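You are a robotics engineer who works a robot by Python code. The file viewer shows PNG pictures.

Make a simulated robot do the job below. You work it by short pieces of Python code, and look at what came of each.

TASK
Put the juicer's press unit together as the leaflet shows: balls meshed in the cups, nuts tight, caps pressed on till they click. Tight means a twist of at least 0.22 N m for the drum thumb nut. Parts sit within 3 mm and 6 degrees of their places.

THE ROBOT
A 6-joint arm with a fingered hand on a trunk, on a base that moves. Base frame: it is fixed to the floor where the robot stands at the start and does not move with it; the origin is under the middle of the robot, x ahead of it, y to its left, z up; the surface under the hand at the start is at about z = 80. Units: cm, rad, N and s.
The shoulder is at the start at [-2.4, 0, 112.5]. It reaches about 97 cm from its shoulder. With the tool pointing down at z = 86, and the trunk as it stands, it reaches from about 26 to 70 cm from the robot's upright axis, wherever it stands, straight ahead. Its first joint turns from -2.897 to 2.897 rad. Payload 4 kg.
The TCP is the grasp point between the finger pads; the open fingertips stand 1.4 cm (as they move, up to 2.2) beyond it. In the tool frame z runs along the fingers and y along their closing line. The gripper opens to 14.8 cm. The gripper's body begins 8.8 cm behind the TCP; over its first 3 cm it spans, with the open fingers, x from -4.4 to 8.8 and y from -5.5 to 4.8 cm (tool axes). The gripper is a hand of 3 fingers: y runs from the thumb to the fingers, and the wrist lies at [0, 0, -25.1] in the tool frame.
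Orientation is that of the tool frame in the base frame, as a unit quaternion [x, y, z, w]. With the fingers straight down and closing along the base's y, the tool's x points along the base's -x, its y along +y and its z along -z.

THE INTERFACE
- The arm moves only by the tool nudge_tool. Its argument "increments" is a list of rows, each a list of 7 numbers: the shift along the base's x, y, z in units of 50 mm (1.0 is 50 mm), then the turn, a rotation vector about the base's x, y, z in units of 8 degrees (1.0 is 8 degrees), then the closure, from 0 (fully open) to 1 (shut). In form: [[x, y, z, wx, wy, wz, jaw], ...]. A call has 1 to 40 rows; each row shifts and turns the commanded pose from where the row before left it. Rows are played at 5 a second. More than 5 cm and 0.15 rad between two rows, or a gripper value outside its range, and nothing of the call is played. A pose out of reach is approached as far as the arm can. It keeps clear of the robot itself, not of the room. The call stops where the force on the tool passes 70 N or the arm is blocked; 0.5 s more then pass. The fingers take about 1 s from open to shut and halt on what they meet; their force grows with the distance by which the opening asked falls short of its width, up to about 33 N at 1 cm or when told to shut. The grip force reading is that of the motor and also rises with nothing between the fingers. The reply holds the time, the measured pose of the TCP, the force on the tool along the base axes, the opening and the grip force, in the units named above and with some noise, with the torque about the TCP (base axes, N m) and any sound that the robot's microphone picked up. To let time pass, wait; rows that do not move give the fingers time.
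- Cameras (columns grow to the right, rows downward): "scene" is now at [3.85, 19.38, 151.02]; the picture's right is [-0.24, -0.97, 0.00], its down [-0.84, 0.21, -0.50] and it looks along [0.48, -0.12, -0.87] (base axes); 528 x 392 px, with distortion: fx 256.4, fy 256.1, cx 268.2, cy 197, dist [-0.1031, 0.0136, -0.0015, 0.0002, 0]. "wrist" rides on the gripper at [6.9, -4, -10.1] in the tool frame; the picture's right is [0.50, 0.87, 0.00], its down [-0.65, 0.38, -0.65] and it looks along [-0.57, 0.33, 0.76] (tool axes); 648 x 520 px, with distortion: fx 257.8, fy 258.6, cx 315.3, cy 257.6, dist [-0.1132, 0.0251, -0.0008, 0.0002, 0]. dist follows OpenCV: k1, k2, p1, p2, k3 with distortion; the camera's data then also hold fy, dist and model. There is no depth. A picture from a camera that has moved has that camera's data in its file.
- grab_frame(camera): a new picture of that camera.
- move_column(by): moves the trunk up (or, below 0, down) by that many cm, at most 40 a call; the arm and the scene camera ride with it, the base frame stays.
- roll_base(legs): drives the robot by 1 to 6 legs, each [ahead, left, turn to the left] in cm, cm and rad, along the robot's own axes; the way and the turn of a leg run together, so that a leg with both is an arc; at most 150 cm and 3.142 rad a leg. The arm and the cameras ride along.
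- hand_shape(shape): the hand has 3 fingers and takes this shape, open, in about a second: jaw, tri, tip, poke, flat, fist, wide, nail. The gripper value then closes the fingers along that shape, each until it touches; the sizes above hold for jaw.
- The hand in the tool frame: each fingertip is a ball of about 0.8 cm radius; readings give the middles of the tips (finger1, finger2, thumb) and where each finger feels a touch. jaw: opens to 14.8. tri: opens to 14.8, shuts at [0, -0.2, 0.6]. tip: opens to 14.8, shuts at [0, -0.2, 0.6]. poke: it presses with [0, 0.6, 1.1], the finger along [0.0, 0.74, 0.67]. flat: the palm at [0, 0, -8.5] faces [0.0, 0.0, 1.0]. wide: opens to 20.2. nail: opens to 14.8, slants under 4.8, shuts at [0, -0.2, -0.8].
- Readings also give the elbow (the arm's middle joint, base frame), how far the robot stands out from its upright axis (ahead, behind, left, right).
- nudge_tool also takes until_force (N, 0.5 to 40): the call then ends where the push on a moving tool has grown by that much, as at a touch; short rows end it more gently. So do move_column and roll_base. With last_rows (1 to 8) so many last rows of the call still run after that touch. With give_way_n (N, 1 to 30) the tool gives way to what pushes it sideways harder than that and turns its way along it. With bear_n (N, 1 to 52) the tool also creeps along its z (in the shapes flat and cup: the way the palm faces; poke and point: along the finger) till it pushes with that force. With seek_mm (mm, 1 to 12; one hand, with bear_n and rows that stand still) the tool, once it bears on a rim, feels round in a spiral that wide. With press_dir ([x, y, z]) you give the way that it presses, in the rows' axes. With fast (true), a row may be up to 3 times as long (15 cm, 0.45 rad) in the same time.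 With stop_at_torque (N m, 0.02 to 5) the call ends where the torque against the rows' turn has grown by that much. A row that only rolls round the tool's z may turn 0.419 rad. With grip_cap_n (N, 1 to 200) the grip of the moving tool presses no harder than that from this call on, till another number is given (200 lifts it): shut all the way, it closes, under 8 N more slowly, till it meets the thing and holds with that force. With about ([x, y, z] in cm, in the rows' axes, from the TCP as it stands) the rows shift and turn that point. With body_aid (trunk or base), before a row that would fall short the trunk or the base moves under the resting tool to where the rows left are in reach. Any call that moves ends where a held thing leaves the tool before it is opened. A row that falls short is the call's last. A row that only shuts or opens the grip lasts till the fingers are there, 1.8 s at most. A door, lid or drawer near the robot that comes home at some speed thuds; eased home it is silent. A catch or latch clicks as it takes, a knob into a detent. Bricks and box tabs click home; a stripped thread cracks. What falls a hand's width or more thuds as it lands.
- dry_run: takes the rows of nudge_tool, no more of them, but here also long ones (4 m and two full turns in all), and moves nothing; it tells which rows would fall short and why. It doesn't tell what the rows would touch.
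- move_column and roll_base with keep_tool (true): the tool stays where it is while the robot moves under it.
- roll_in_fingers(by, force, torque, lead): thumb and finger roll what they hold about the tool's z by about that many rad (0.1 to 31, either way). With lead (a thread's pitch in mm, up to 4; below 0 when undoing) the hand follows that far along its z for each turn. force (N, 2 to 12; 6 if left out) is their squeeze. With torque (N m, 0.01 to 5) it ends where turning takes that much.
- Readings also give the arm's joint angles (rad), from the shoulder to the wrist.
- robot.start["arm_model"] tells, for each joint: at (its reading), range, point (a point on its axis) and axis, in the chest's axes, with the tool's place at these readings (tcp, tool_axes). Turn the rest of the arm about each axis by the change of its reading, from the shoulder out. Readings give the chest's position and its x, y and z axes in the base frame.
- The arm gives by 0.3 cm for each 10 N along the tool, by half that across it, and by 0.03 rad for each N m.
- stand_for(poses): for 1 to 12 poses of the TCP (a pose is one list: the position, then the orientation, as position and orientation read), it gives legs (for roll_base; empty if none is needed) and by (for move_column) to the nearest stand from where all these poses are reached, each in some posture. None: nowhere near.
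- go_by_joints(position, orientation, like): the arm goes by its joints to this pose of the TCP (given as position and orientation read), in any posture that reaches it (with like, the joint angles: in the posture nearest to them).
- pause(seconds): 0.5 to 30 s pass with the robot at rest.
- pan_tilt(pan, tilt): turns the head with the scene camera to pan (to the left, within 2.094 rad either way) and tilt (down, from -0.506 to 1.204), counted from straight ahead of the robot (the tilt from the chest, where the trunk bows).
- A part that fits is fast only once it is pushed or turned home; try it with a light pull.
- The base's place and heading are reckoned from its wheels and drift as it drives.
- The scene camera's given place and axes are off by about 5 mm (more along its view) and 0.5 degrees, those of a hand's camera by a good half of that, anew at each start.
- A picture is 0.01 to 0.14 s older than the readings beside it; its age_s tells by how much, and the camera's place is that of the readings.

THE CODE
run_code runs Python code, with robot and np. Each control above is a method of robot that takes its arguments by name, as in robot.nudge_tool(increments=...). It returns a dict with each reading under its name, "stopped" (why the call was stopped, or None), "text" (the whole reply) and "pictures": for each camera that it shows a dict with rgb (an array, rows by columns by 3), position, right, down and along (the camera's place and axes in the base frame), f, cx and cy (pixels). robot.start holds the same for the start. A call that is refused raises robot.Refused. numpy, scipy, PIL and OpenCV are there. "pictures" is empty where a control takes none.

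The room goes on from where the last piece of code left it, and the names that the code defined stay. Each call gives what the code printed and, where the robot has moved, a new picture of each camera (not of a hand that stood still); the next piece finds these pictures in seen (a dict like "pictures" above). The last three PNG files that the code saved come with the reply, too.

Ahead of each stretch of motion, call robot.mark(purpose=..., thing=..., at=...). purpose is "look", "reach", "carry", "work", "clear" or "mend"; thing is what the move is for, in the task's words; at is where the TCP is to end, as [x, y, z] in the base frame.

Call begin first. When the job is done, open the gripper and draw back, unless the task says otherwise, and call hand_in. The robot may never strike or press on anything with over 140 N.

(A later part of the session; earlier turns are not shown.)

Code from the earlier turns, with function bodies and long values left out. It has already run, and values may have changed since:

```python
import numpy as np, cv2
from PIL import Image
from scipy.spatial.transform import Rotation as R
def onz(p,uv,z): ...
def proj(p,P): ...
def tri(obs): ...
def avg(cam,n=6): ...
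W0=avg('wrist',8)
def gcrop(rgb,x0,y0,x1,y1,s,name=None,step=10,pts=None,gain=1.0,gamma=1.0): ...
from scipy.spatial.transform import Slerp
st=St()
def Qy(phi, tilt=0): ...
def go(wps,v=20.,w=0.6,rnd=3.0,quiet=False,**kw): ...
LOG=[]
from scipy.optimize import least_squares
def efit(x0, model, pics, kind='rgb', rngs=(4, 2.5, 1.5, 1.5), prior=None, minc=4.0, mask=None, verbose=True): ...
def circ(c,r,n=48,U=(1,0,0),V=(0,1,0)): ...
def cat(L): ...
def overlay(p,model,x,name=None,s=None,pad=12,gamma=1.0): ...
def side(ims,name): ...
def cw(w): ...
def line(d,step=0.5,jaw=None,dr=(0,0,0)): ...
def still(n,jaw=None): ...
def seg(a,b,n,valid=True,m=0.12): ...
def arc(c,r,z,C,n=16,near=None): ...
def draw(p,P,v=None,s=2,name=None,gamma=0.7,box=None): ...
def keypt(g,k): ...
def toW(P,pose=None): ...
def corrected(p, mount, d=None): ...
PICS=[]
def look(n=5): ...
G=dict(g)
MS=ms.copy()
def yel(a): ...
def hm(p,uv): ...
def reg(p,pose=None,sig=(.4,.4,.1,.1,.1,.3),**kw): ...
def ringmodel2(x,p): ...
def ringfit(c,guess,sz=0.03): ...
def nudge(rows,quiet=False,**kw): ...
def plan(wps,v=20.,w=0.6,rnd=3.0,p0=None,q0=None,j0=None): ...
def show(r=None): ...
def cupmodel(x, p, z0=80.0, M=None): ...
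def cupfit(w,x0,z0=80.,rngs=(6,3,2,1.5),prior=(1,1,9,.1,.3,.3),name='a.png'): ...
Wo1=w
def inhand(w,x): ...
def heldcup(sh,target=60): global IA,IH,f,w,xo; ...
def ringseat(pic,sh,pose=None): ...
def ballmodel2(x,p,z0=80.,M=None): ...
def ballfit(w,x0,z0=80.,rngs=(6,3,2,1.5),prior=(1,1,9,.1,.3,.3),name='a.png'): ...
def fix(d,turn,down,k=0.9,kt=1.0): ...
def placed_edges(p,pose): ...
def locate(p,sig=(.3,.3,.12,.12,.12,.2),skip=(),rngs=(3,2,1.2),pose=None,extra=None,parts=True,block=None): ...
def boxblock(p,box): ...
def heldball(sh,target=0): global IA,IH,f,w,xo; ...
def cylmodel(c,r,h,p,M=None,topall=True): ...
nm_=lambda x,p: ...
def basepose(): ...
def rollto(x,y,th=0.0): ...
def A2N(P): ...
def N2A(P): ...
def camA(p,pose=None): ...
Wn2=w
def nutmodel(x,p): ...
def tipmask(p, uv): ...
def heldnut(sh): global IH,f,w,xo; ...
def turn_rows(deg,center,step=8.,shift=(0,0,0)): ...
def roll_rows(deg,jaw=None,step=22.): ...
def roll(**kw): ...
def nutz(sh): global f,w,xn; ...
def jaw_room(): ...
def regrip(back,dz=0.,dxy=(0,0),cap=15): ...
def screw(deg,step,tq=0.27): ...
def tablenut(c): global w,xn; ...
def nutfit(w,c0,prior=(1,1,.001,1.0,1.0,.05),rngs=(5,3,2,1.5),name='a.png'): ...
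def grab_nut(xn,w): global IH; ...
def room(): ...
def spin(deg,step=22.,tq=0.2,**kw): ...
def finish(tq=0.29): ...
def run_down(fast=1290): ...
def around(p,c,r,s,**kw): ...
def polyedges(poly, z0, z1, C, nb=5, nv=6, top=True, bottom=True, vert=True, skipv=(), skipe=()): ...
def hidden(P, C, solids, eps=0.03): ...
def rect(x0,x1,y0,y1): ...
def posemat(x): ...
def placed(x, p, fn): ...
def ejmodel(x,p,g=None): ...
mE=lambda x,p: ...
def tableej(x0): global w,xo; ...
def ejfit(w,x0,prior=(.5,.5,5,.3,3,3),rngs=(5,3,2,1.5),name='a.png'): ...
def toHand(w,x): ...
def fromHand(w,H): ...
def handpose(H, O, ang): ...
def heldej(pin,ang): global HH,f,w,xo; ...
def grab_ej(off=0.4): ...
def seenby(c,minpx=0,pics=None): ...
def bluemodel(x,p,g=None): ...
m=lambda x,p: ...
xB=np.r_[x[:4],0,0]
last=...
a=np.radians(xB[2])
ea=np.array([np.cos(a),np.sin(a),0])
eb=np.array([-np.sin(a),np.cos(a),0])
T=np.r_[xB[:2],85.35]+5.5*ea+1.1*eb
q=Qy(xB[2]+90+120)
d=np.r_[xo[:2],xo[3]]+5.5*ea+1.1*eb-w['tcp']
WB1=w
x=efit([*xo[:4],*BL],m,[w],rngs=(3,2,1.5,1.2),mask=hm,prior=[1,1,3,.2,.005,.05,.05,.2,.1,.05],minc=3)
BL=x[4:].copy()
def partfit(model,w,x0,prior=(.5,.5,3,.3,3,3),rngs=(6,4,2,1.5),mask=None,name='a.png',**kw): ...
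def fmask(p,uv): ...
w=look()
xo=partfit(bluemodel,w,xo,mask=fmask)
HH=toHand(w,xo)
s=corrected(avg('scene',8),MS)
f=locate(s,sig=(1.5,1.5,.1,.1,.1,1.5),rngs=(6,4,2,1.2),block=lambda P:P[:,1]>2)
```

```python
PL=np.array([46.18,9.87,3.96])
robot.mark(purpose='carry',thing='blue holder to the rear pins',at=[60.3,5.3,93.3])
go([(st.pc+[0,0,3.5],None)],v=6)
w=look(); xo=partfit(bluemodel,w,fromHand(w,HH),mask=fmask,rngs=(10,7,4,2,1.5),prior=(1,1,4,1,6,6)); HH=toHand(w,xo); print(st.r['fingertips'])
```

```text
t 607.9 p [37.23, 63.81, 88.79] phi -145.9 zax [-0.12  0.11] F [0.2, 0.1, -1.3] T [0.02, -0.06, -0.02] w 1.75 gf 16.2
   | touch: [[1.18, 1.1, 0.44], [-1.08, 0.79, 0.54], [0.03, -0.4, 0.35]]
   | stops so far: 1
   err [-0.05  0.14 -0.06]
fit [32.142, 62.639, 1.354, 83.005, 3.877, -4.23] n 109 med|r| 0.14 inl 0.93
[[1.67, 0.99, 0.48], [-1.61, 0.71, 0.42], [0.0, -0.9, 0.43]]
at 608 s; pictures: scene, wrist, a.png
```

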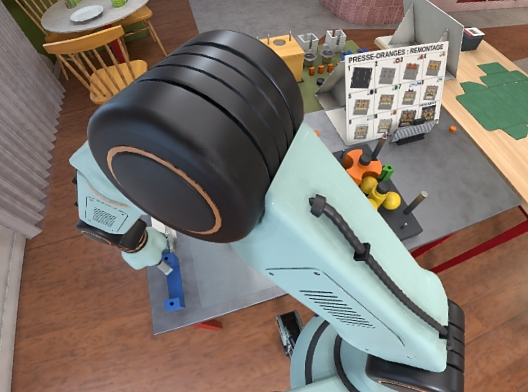

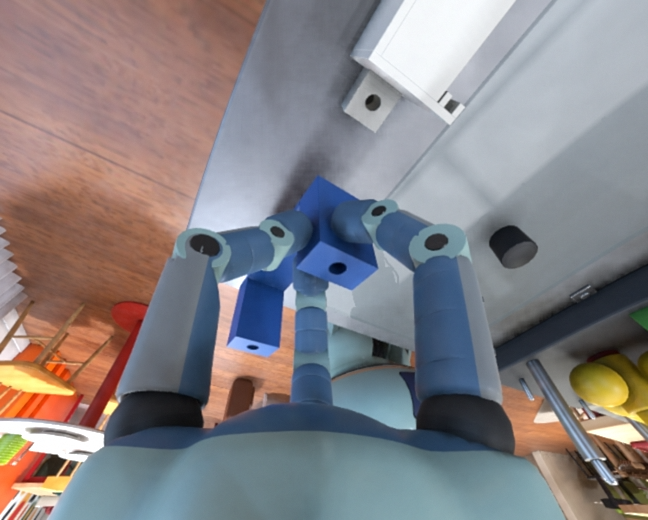

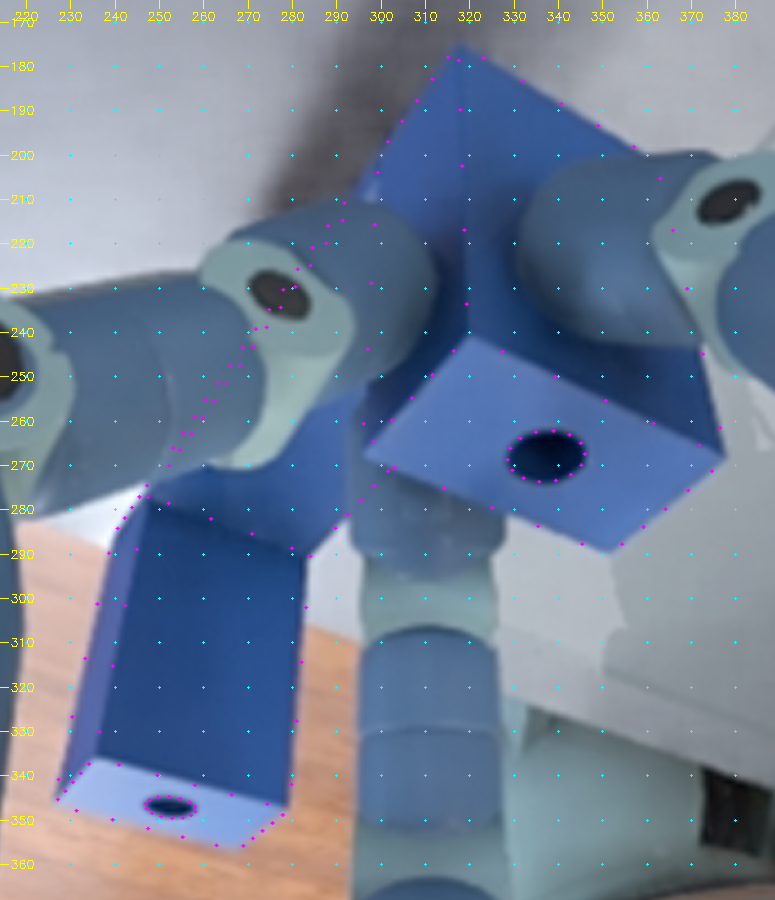

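```python
def twopins(f,a,b):
    A,B=f(keypt(G,a)),f(keypt(G,b)); return (A+B)/2,np.degrees(np.arctan2(*(A-B)[1::-1]))
def heldblue():
    global w,f,xo,HH
    w=look(); f=locate(w,block=boxblock(w,(222,170,384,368)))
    xo=partfit(bluemodel,w,fromHand(w,HH),mask=fmask); HH=toHand(w,xo)
    P,ang=twopins(f,'pin_RR','pin_RL'); d=P-np.r_[xo[:2],xo[3]]; turn=(ang-xo[2]+180)%360-180
    print('pins-holes',d[:2],'bottom z %.2f'%(xo[3]-(P[2]-G['zpr2'])),'turn %.2f'%turn,'tilt',xo[4:]); return d,turn
P,ang=twopins(toW,'pin_RR','pin_RL'); T,q=handpose(HH,[P[0]+0.15,P[1],88.2],ang); print(T,ang)
qm=Slerp([0,1],R.concatenate([st.qc,q]))
wps=[(st.pc+[0.5,-1,7],None),([47,44,102.5],qm(0.35)),(np.r_[T[:2]+[0,7],102.5],qm(0.97)),(np.r_[T[:2]+[0.4,0.3],100.5],q),(np.r_[T[:2]+[0.3,0],96.5],q),(T,q)]
rows=plan(wps,v=17,w=0.55,rnd=1.8); print(len(rows),robot.dry_run(increments=rows)['text'][:100],T)
nudge(rows); d,turn=heldblue(); draw(w,locate.P,locate.v,s=2,name='b.png');
```

```text
[61.82  5.4  93.5 ] -86.04000000000002
26 every row is in reach
fingertips at the last pose, as now bent (base frame): [[60.9, 3.8, 92.8], [60 [61.82  5.4  93.5 ]
t 613.6 p [61.79, 5.56, 93.4] phi 126.1 zax [-4.1   4.16] F [0.7, -0.5, -0.8] T [-0.02, 0.01, 0.01] w 1.62 gf 15.8
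   | touch: [[1.18, 1.05, 0.44], [-1.01, 0.82, 0.42], [0.06, -0.31, 0.41]]
   | stops so far: 1
   err [-0.03  0.16 -0.1 ]
rigid [ 0.03 -0.04 -0.05 -0.12 -0.09 -0.31] sd [0.02 0.01 0.02 0.04 0.05 0.03] n 241 med 0.26 inl 0.73
fit [59.875, 10.844, -84.717, 88.108, -0.132, -0.264] n 108 med|r| 0.23 inl 0.87
pins-holes [ 0.06 -0.07] bottom z 88.17 turn -1.64 tilt [-0.13 -0.26]
at 614 s; pictures: scene, wrist, a.png, b.png
```

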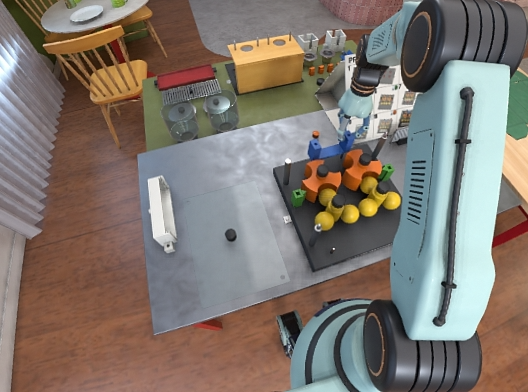

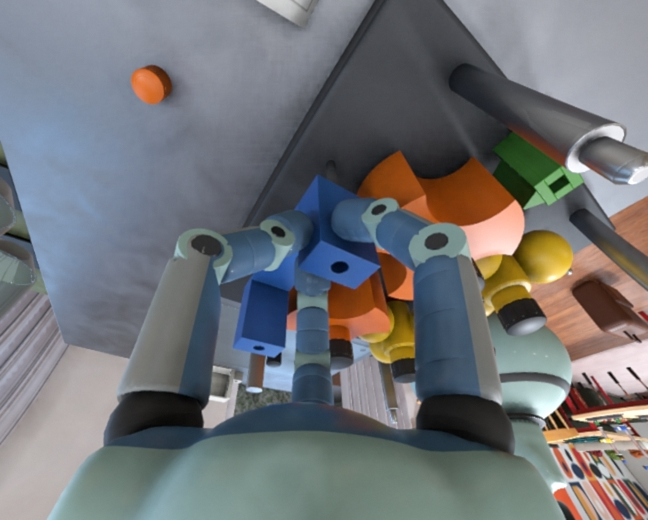

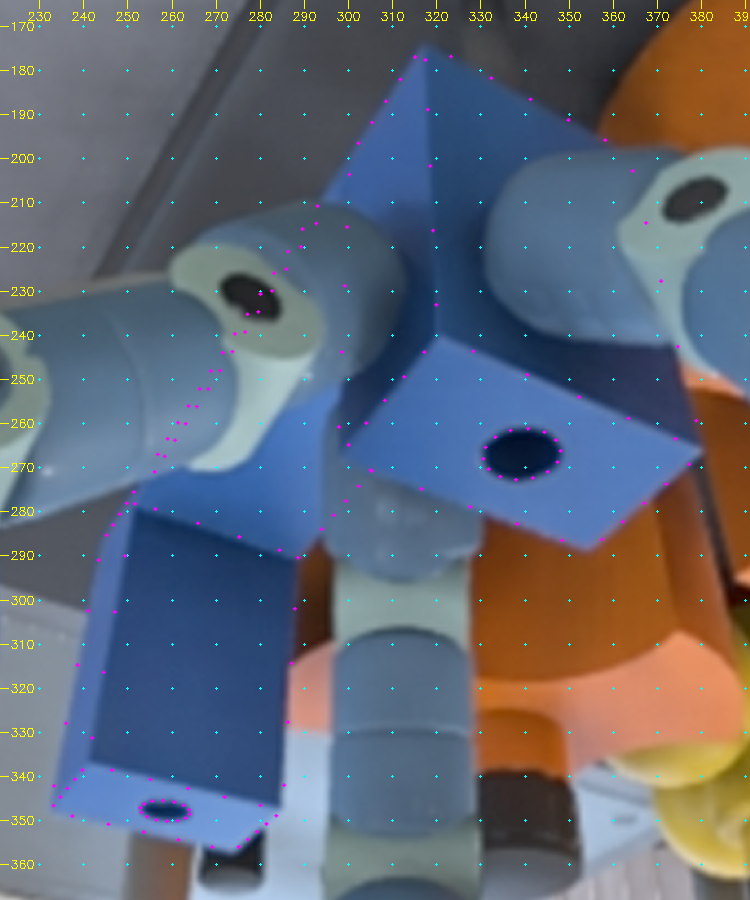

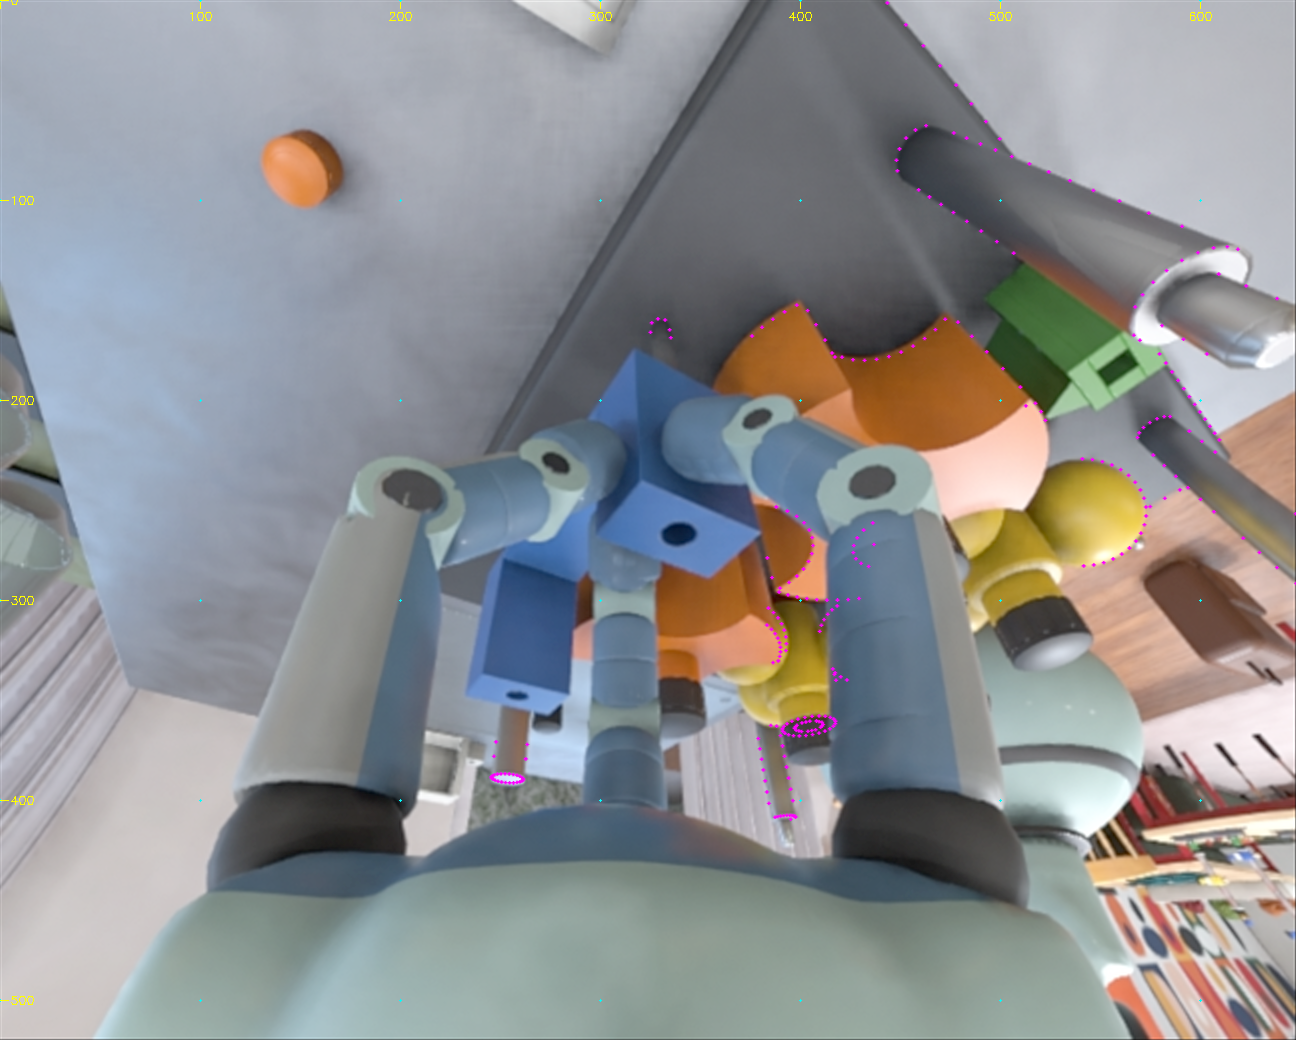

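```python
WB2=w
nudge(fix(d,turn,0.9,kt=0.8)); d,turn=heldblue()
gcrop(w['rgb'],305,145,355,190,16,'c.png',pts=proj(w,f(np.concatenate([circ([G['xpr2'],-G['ypr2'],z],0.37,16)[0] for z in (83.25,)]))),gamma=0.5);
```

```text
t 614.3 p [61.69, 5.38, 92.58] phi 124.5 zax [-3.82  4.63] F [0.6, 0.6, -0.7] T [-0.07, -0.02, 0.01] w 1.69 gf 15.5
   | touch: [[1.23, 1.07, 0.46], [-1.07, 0.86, 0.54], [0.02, -0.31, 0.37]]
   | stops so far: 1
   err [-0.05  0.11 -0.02]
rigid [ 0.05  0.01  0.08 -0.09 -0.02 -0.1 ] sd [0.02 0.01 0.02 0.04 0.05 0.03] n 221 med 0.27 inl 0.70
fit [60.004, 10.76, -86.297, 87.332, 0.405, -1.244] n 112 med|r| 0.19 inl 0.88
pins-holes [-0.08  0.06] bottom z 87.26 turn 0.15 tilt [ 0.4  -1.24]
at 614 s; pictures: scene, wrist, a.png, c.png
```

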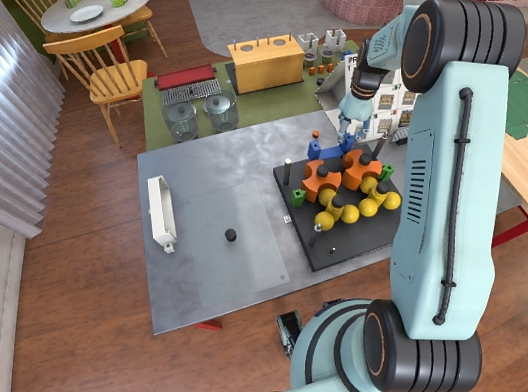

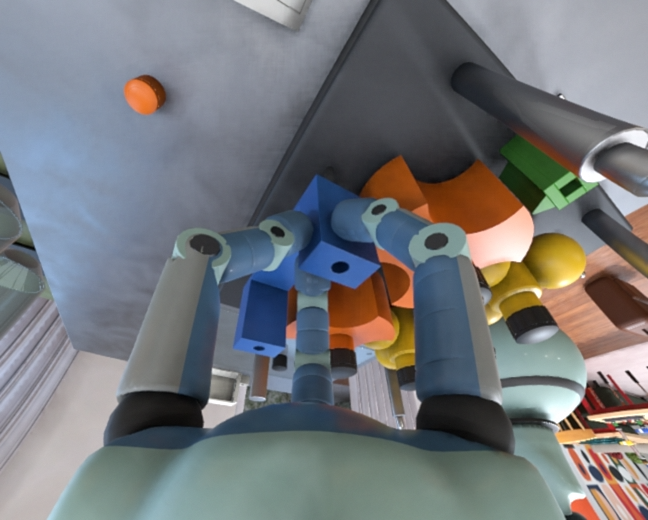

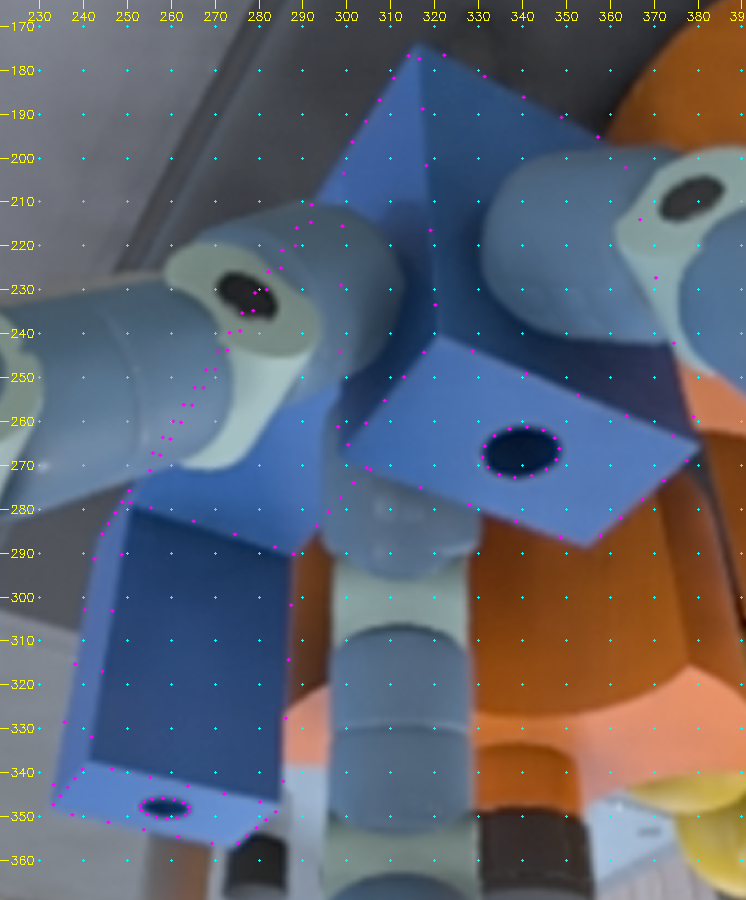

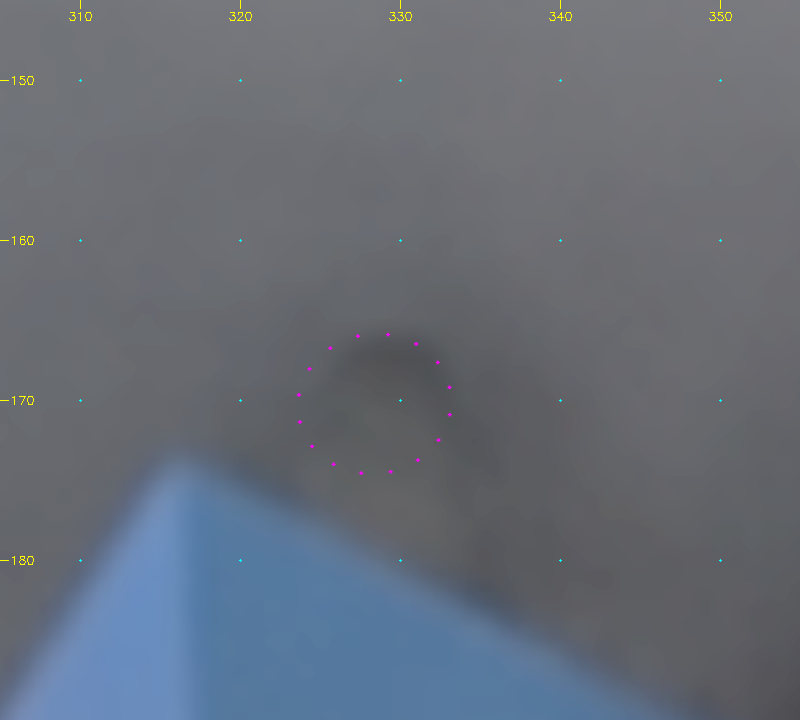

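```python
nudge(fix(d,turn,0.2,kt=0.8,k=0.8)); d,turn=heldblue()
```

```text
t 615.0 p [61.71, 5.42, 92.34] phi 124.3 zax [-5.24  3.94] F [-0.4, 0.2, -0.2] T [-0.05, -0.02, 0.01] w 1.68 gf 15.8
   | touch: [[1.24, 1.01, 0.55], [-0.98, 0.8, 0.48], [-0.04, -0.31, 0.46]]
   | stops so far: 1
   err [-0.07  0.07 -0.06]
rigid [ 0.08 -0.03  0.08 -0.15 -0.02 -0.23] sd [0.02 0.01 0.02 0.04 0.05 0.03] n 222 med 0.24 inl 0.72
fit [59.934, 10.763, -86.945, 87.073, -0.15, 0.402] n 109 med|r| 0.19 inl 0.89
pins-holes [0.04 0.02] bottom z 87.01 turn 0.68 tilt [-0.15  0.4 ]
at 615 s; pictures: scene, wrist, a.png
```

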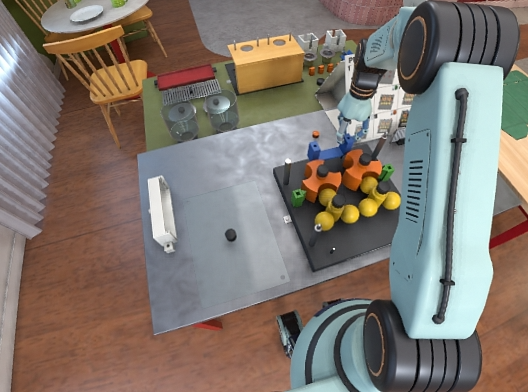

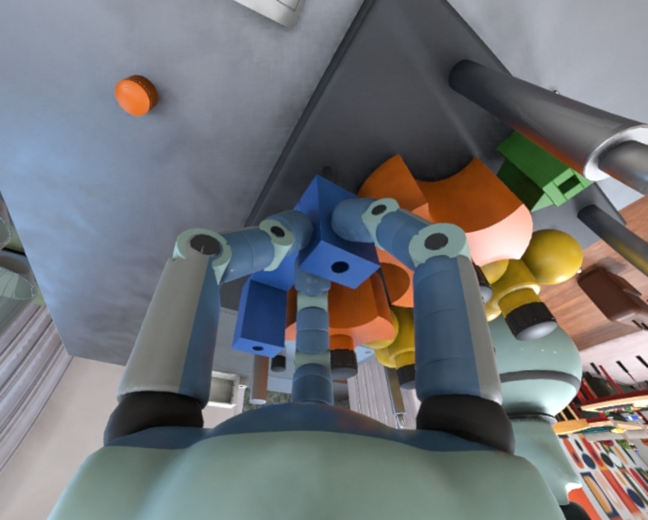

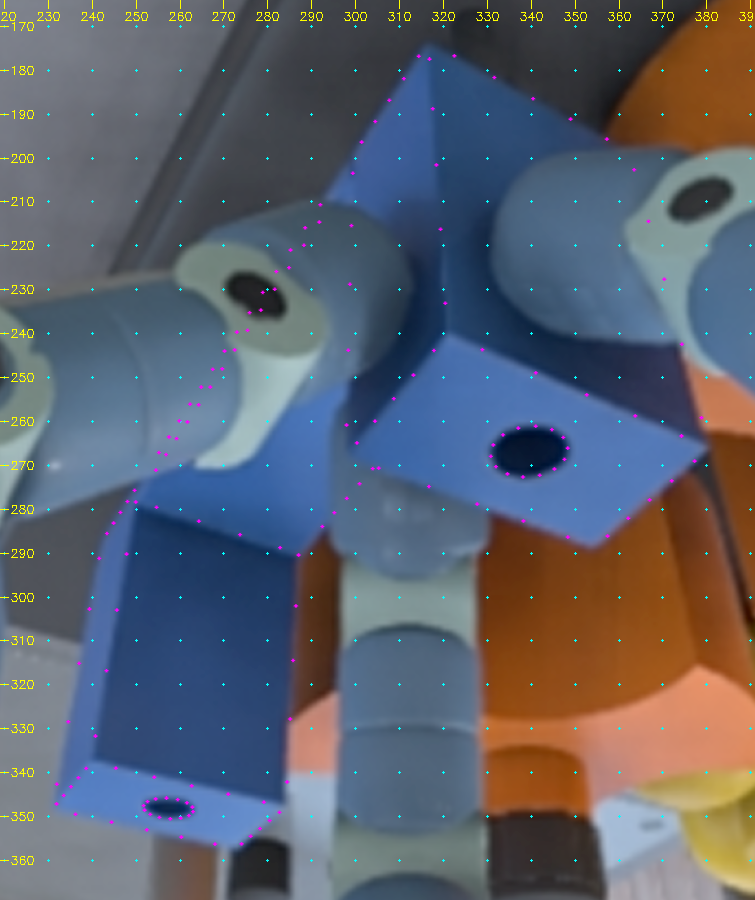

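```python
robot.mark(purpose='carry',thing='blue holder down its pins',at=(st.pc+[0,0,-3.75]).tolist())
nudge(line([0.08,0.02,-0.05],0.25,dr=(0,0,0.55))+line([0,0,-1.0],0.2),until_force=5); d,turn=heldblue()
```

```text
t 616.7 p [61.88, 5.39, 91.26] phi 124.9 zax [-5.2   4.32] F [0.1, -0.8, -1.9] T [-0.04, -0.01, 0.02] w 1.68 gf 16.3
   | touch: [[1.13, 1.0, 0.51], [-1.02, 0.81, 0.53], [-0.03, -0.33, 0.44]]
   | stops so far: 1
   err [ 0.02  0.02 -0.09]
rigid [ 0.13  0.04  0.07 -0.08  0.06 -0.16] sd [0.02 0.01 0.02 0.05 0.05 0.04] n 183 med 0.26 inl 0.75
fit [59.999, 10.773, -86.44, 86.041, 0.389, 0.966] n 110 med|r| 0.23 inl 0.85
pins-holes [0.01 0.08] bottom z 85.98 turn 0.24 tilt [0.39 0.97]
at 617 s; pictures: scene, wrist, a.png
```

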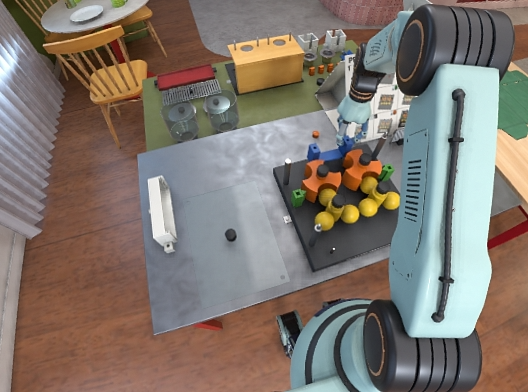

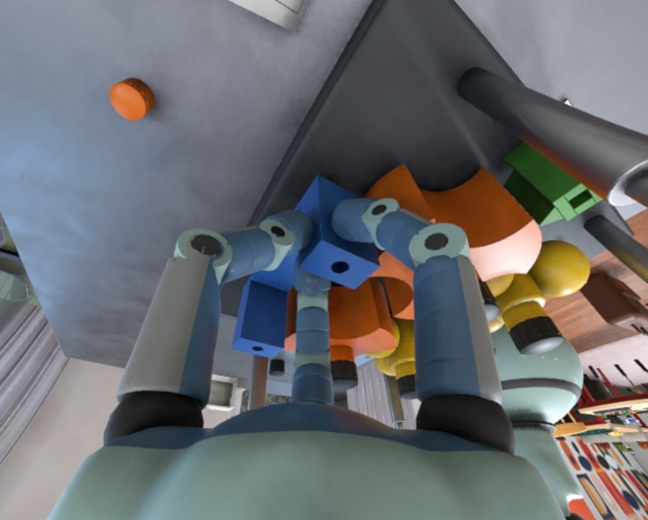

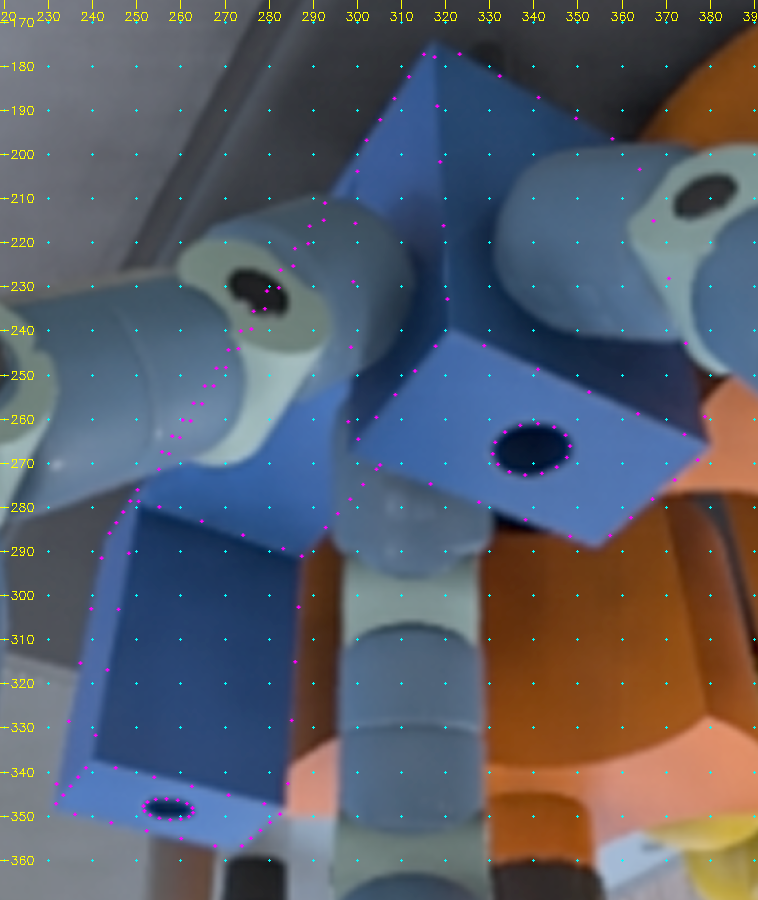

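```python
nudge(line([0,0.03,-2.3],0.38,dr=(-0.2,-0.5,0))+line([0,0,-0.9],0.15),until_force=7); d,turn=heldblue(); WB3=w
```

```text
t 619.7 p [61.81, 5.42, 88.45] phi 124.8 zax [-4.7   4.18] F [-0.3, 0.1, 1.1] T [-0.07, 0.0, 0.0] w 1.58 gf 16.0
   | touch: [[1.26, 0.93, 0.49], [-0.98, 0.76, 0.59], [0.01, -0.3, 0.48]]
   | stops so far: 1
   | stopped in row 12: the force on the tool changed by as much as was asked; the commanded pose now lies on the row's line, as far along as the tool got
   err [-0.05  0.02  0.  ]
rigid [ 0.11  0.06 -0.06 -0.01  0.04 -0.24] sd [0.02 0.01 0.02 0.05 0.06 0.05] n 184 med 0.30 inl 0.73
fit [59.98, 10.808, -86.597, 83.232, 0.359, 0.084] n 116 med|r| 0.23 inl 0.86
pins-holes [0.02 0.07] bottom z 83.30 turn 0.32 tilt [0.36 0.08]
at 620 s; pictures: scene, wrist, a.png
```

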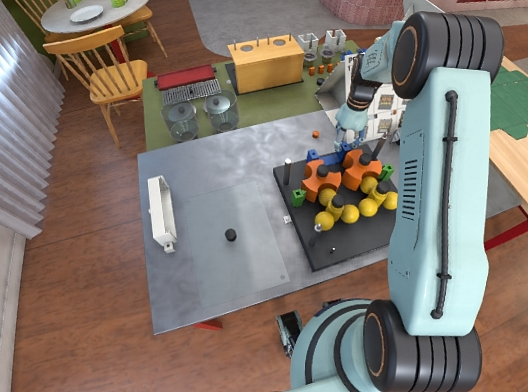

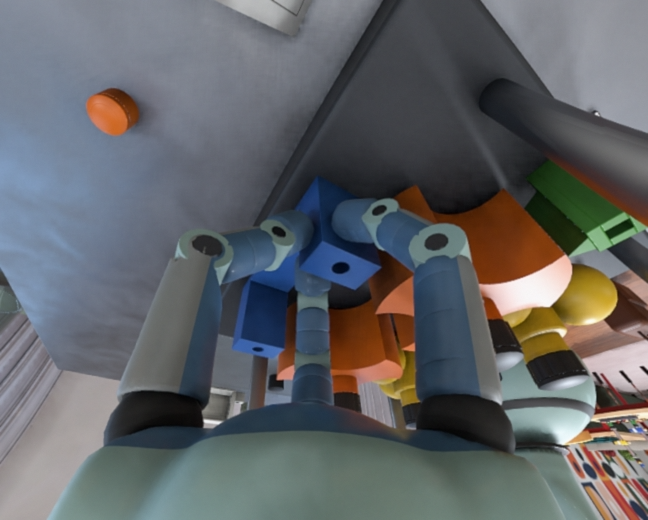

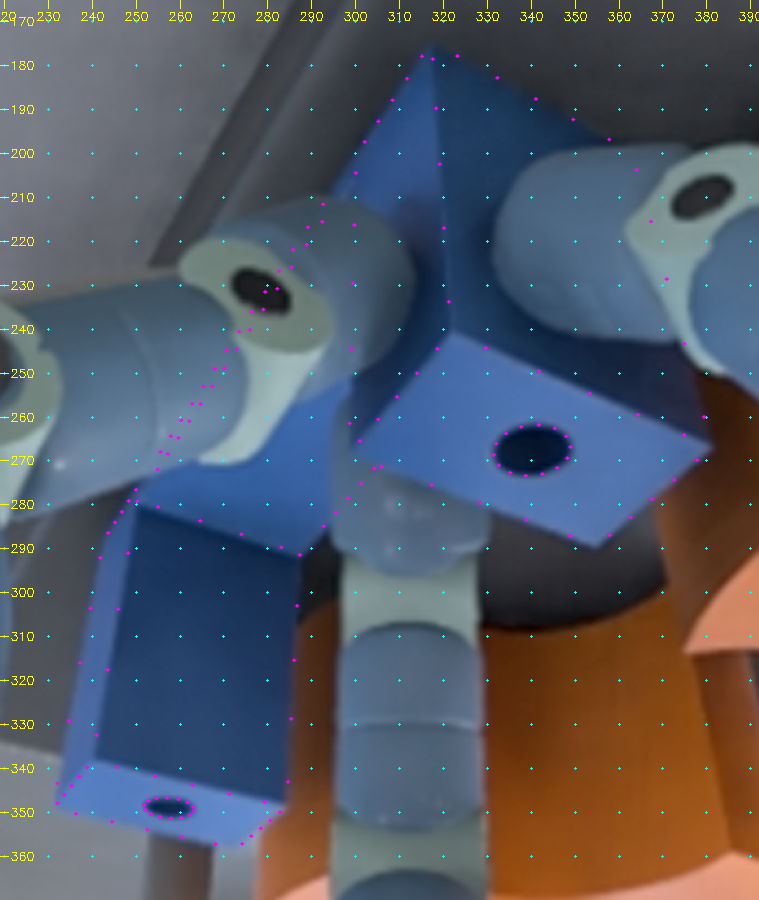

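```python
p78,p79=PICS[78],PICS[79]
pairs={'open corner':([240.7,153.5],[203.5,191.5]),'back corner':([391.3,84.5],[419.3,95.2]),'rib1 tip':([224.3,125.5],[176,155.5]),'slot a':([242.7,138.7],[204.3,172.5]),'rib2 tip':([247.2,113],[207,137.5]),'roof corner':([268.7,126],[239.7,153.7]),'lug a':([311.5,159.3],[307,180.5]),'lug b':([357.5,140],[362.7,158])}
for k,(a,b) in pairs.items(): X,e=tri([(p78,a),(p79,b)]); print(k,X.round(2),np.abs(e).max().round(1), onz(p78,a,86.7 if 'lug' not in k else 81.8).round(2))
print(onz(p78,[324,124.5],81.8))
gcrop(WB1['rgb'],330,0,600,180,5,'a.png',step=10);
```

```text
open corner [65.14 62.91 87.08] 1.8 [65.18 62.75 86.7 ]
back corner [64.82 67.12 87.55] 2.3 [64.94 67.32 86.7 ]
rib1 tip [64.31 62.87 87.1 ] 2.3 [64.3  62.71 86.7 ]
slot a [64.81 63.17 87.08] 2.0 [64.82 63.02 86.7 ]
rib2 tip [64.28 63.58 87.03] 2.4 [64.26 63.48 86.7 ]
roof corner [64.78 63.96 86.98] 1.7 [64.78 63.88 86.7 ]
lug a [67.28 64.21 83.19] 1.1 [67.71 63.98 81.8 ]
lug b [66.93 66.25 83.86] 0.2 [67.59 66.35 81.8 ]
[66.39 65.09 81.8 ]
at 620 s; pictures: a.png
```

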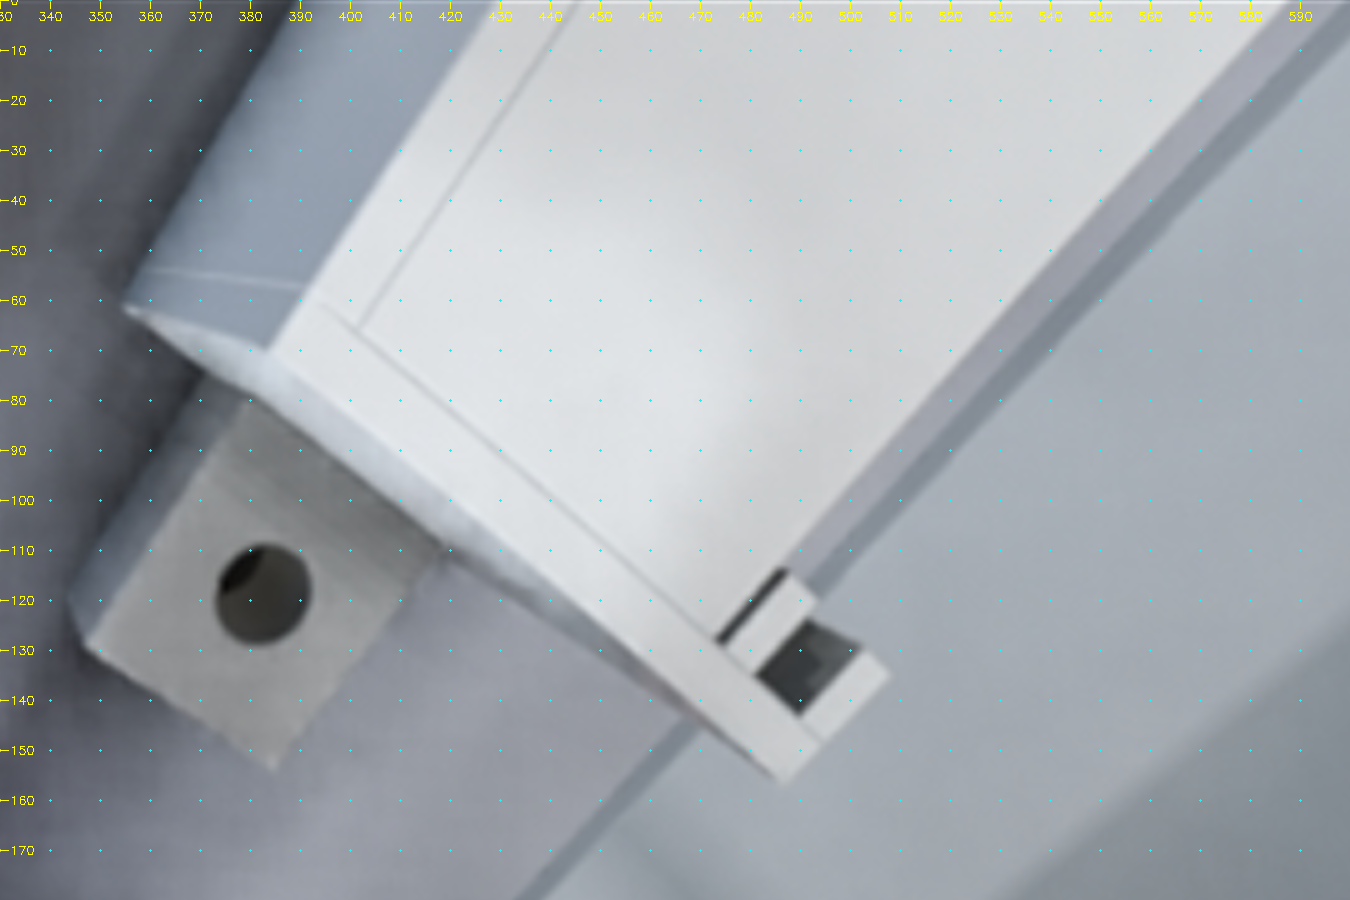

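```python
TK=['Lh','yb','yo','yr','H','e','lw','lx','lh','t','rl','ys0','ys1','rt','ft','rh']
TR=dict(zip(TK,[10.1,2.3,-2.3,-1.15,6.75,11.31,1.17,12.5,1.8,0.35,0.55,-2.0,-1.55,0.3,0.35,0.44]))
def traymodel(x,p,g=None):
    g=TR if g is None else g
    Lh,yb,yo,yr,H,e,lw,lx,lh,t,rl,ys0,ys1,rt,ft,rh=[g[k] for k in TK]
    def fn(C):
        Li=Lh-t; S=[(rect(-Li,Li,yb-t,yb),0,H),(rect(-Li,Li,yr,yb-t+0.1),H-t,H),(rect(-Li,Li,yo,yb-t+0.1),0,ft)]
        L=[seg([-Lh,yb,H],[Lh,yb,H],24,m=0.03),seg([-Li+rl,yr,H],[Li-rl,yr,H],24,m=0.03),seg([-Lh,yb,0],[-1.5,yb,0],10,C[1]>yb+0.5),seg([Lh,yb,0],[1.5,yb,0],10,C[1]>yb+0.5),
           seg([-Li+rl,yo,ft],[Li-rl,yo,ft],24,m=0.03),seg([-Li,yb-t,ft],[Li,yb-t,ft],12,C[1]<yr-2)]
        for s in (1,-1):
            rr=lambda a,b,c,d: rect(min(s*a,s*b),max(s*a,s*b),c,d)
            S+=[(rr(Li-0.05,Lh,yo,yb),0,H),(rr(Lh-0.05,lx,-lw,lw),0,lh),(rr(Li-rl,Li,yo,ys0),0,H),(rr(Li-rl,Li,ys1,ys1+rt),0,H)]
            out=s*C[0]>Lh+0.3
            L+=[seg([s*Lh,yo,H],[s*Lh,yb,H],8),seg([s*Lh,yo,H],[s*(Li-rl),yo,H],3),seg([s*(Li-rl),ys0,H],[s*Li,ys0,H],2,m=0.3),seg([s*(Li-rl),ys1,H],[s*Li,ys1,H],2,m=0.3),seg([s*Li,ys0,H],[s*Li,ys1,H],2,m=0.3),
                seg([s*(Li-rl),yo,H],[s*(Li-rl),ys0,H],1,m=0.5),seg([s*(Li-rl),ys1,H],[s*(Li-rl),ys1+rt,H],1,m=0.5),
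                seg([s*Lh,yb,0],[s*Lh,yb,H],6,out or C[1]>yb+0.5),seg([s*Lh,yo,0],[s*Lh,yo,H],6,out or C[1]<yo-0.5),seg([s*(Li-rl),yo,ft],[s*(Li-rl),yo,H],6,(not out) and C[1]<yo-0.5),
                polyedges(rr(Lh,lx,-lw,lw),0,lh,C,4,2,skipe=((3,) if s>0 else (1,)),skipv=((0,3) if s>0 else (1,2))),arc([s*e,0],rh,lh,C,14)]
        P,T,v=cat(L); return P,T,v&~hidden(P,C,S)
    return placed(x,p,fn)
SM2=corrected(avg('scene',8),MS)
iB=[i for i,p in enumerate(PICS) if p is WB1][0]
grpN=[WB1,PICS[iB+2],SM2]; grpO=[p78,p79,Wn2,PICS[66]]
print(onz(WB1,[382.5,118.7],81.75-0.27), onz(p78,[324,124.5],81.8))
mT=lambda x,p: traymodel(np.r_[x[:4],0,0],p)
ims=[];X0=[]
for p in grpN+grpO:
    x0=[55.0,64.6,4.3,79.95] if any(p is q_ for q_ in grpN) else [55.1,64.35,3.8,79.95]
    x=efit(x0,mT,[p],rngs=(10,6,4,2,1.5) if p is not SM2 else (3,2,1.5),mask=hm,prior=[1,1,2,.2],minc=3); X0.append(x)
    ims.append(cv2.resize(overlay(p,mT,x),None,fx=0.55,fy=0.55,interpolation=cv2.INTER_AREA))
side(ims[:3],'a.png'); side(ims[3:],'b.png')
```

```text
[43.66 63.84 81.48] [66.39 65.09 81.8 ]
fit [54.995, 64.869, 4.788, 79.917] n 62 med|r| 0.48 inl 0.55
fit [54.923, 65.009, 5.181, 79.96] n 59 med|r| 0.49 inl 0.58
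fit [55.002, 64.628, 3.779, 79.862] n 168 med|r| 0.17 inl 0.86
fit [55.124, 64.642, 2.387, 80.028] n 30 med|r| 0.36 inl 0.70
fit [55.033, 64.542, 3.179, 80.171] n 27 med|r| 0.23 inl 0.67
fit [54.668, 64.089, 3.255, 80.084] n 69 med|r| 0.16 inl 0.81
fit [55.255, 64.092, 4.166, 80.345] n 27 med|r| 0.42 inl 0.59
at 620 s; pictures: a.png, b.png
```

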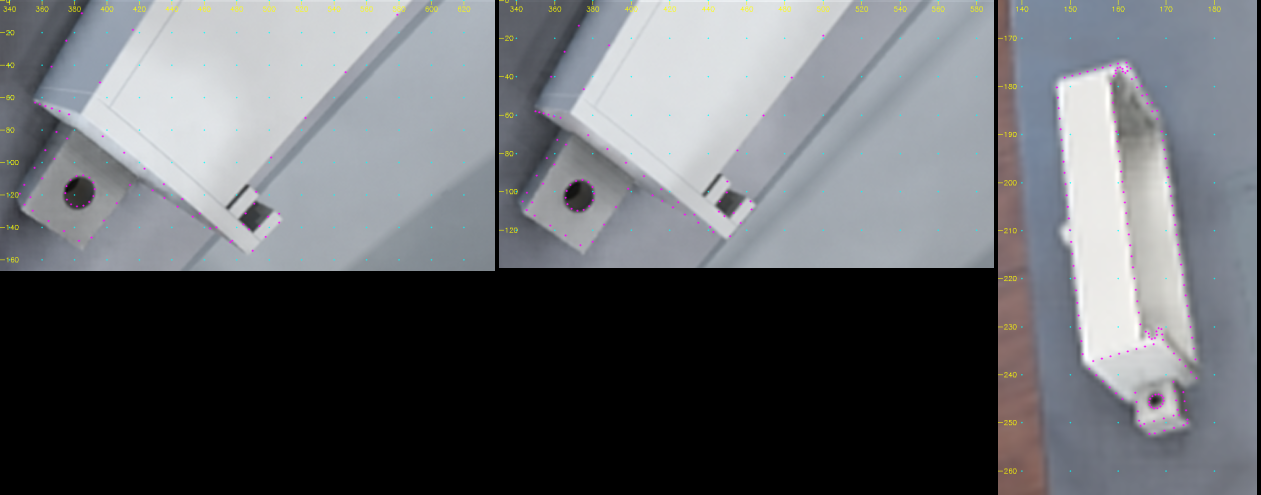

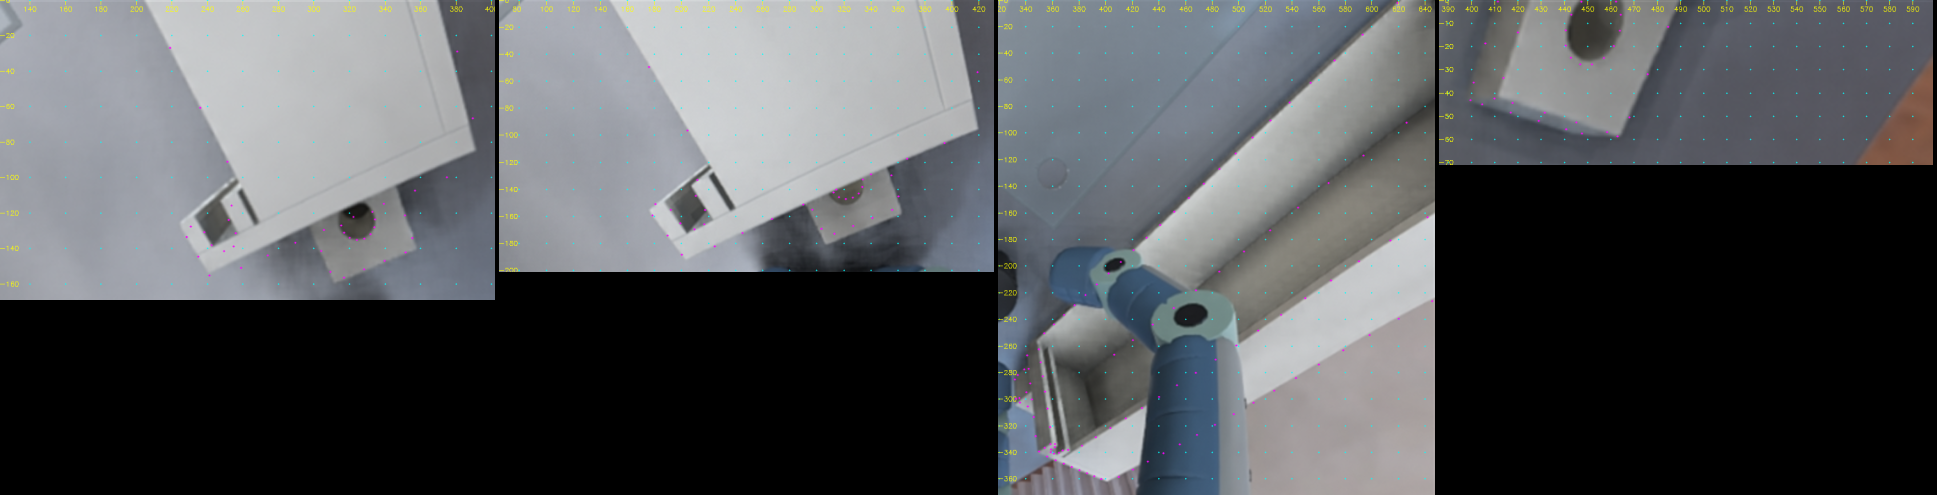

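```python
OBS=[(p78,{'Lh,yo,H':(240.7,153.5),'Lh,yb,H':(391.3,84.5),'Lr,yo,H':(224.3,125.5),'Li,ys0,H':(242.7,138.7),'Lr,ys0,H':(232.5,122),'Lr,ys1,H':(247.2,113),'Li,ys1,H':(257,131.7),'Li,yr,H':(268.7,126),'Li,yb-t,H':(373.7,75.2),'lx,-lw,lh':(311.5,159.3),'lx,lw,lh':(357.5,140),'e,0,lh':(324,124.5),'Lr,yo,ft':(255,100)}),
(p79,{'Lh,yo,H':(203.5,191.5),'Lh,yb,H':(419.3,95.2),'Lr,yo,H':(176,155.5),'Li,ys0,H':(204.3,172.5),'Lr,ys0,H':(187,148.5),'Lr,ys1,H':(207,137.5),'Li,ys1,H':(223,162.5),'Li,yr,H':(239.7,153.7),'Li,yb-t,H':(394.5,81.5),'lx,-lw,lh':(307,180.5),'lx,lw,lh':(362.7,158)}),
(WB1,{'-Lh,yo,H':(486.3,156.5),'-Lh,yb,H':(383.5,70),'-Lh,yb,0':(354.5,61.5),'-Lr,yo,H':(508.2,135),'-Li,ys0,H':(490,143.3),'-Lr,ys0,H':(502.3,129),'-Li,ys1,H':(481,135),'-Lr,ys1,H':(493.7,120),'-Li,yr,H':(473,128),'-Li,yb-t,H':(401.7,66),'-lx,lw,lh':(347,129),'-lx,-lw,lh':(384.7,154),'-e,0,lh':(382.5,118.7),'-Lh,lw,lh':(379,80),'-Lh,-lw,lh':(419.5,109.5)}),
(Wn2,{'Lh,yo,H':(349,339.5),'Lh,yb,H':(401,362),'Lr,yo,ft':(349,256.5),'Lr,yo,H':(361,334.5),'Li,yb-t,ft':(385,283),'lx,-lw,lh':(332.5,303.5)})]
FK=[k for k in TK if k not in('e','rh','rt')]
def gof(v): g=dict(TR); g.update(zip(FK,v)); return g
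def resT(v):
    g=gof(v[:len(FK)]); env=dict(g,Li=g['Lh']-g['t'],Lr=g['Lh']-g['t']-g['rl']); r=[]
    for i,(p,o) in enumerate(OBS):
        x=v[len(FK)+6*i:][:6]; M,O=posemat(x)
        for k,uv in o.items(): r+=list((proj(p,M@np.array(eval(k,env),float)+O)-uv)/0.6)
        r+=[x[4]/0.3,x[5]/0.3,(x[3]-(79.68 if p is WB1 else 79.95))/(0.05 if p is WB1 else 0.15)]
    return np.r_[r,(v[:len(FK)]-[TR[k] for k in FK])/0.5]
s_=least_squares(resT,np.r_[[TR[k] for k in FK],np.tile([55,64.5,3.8,79.95,0,0],4)],loss='soft_l1')
TR=gof(s_.x[:len(FK)]); print({k:round(float(v),2) for k,v in TR.items()}); XX=s_.x[len(FK):].reshape(4,6); print(XX, np.median(np.abs(s_.fun)))
ps=[o[0] for o in OBS]+[SM2]; XX=np.r_[XX,[[55.0,64.63,3.8,79.9,0,0]]]
def mJ(v,p):
    i=[k for k,q_ in enumerate(ps) if q_ is p][0]; return traymodel(v[len(FK)+6*i:][:6],p,gof(v[:len(FK)]))
v=efit(np.r_[[TR[k] for k in FK],XX.ravel()],mJ,ps,rngs=(2,1.5),mask=hm,prior=[.05]*len(FK)+[.2,.2,.5,.05,.2,.2]*5,minc=3)
TR=gof(v[:len(FK)]); print({k:round(float(v),2) for k,v in TR.items()}); XX=v[len(FK):].reshape(-1,6); print(XX)
side([overlay(ps[0],mJ,v,s=3.5),overlay(ps[2],mJ,v,s=3)],'a.png'); side([overlay(ps[3],mJ,v,s=2.5),overlay(SM2,mJ,v,s=9)],'b.png')
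```

```text
{'Lh': 10.0, 'yb': 2.32, 'yo': -2.38, 'yr': -1.18, 'H': 6.71, 'e': 11.31, 'lw': 1.2, 'lx': 12.6, 'lh': 1.86, 't': 0.37, 'rl': 0.55, 'ys0': -2.07, 'ys1': -1.58, 'rt': 0.3, 'ft': 0.34, 'rh': 0.44}
[[55.13 64.42  3.25 79.76 -0.44 -0.12]
 [55.2  64.47  3.2  79.96 -0.15 -0.09]
 [54.93 64.63  3.87 79.69  0.01  0.25]
 [54.9  64.44  3.11 79.97 -0.13  0.25]] 0.34931804099168556
fit [10.004, 2.28, -2.315, -1.122, 6.833, 1.184, 12.564, 2.073, 0.349, 0.569, -2.014, -1.526, 0.374, 55.087, 64.48, 3.176, 79.826, -0.022, -0.053, 55.168, 64.471, 3.219, 79.962, -0.114, -0.053, 54.939, 64.742, 3.879, 79.835, 0.171, -0.012, 54.902, 64.239, 3.274, 79.872, -0.101, 0.025, 54.92, 64.579, 3.759, 79.909, -0.13, -0.122] n 382 med|r| 0.13 inl 0.88
{'Lh': 10.0, 'yb': 2.28, 'yo': -2.32, 'yr': -1.12, 'H': 6.83, 'e': 11.31, 'lw': 1.18, 'lx': 12.56, 'lh': 2.07, 't': 0.35, 'rl': 0.57, 'ys0': -2.01, 'ys1': -1.53, 'rt': 0.3, 'ft': 0.37, 'rh': 0.44}
[[55.09 64.48  3.18 79.83 -0.02 -0.05]
 [55.17 64.47  3.22 79.96 -0.11 -0.05]
 [54.94 64.74  3.88 79.84  0.17 -0.01]
 [54.9  64.24  3.27 79.87 -0.1   0.02]
 [54.92 64.58  3.76 79.91 -0.13 -0.12]]
at 620 s; pictures: a.png, b.png
```

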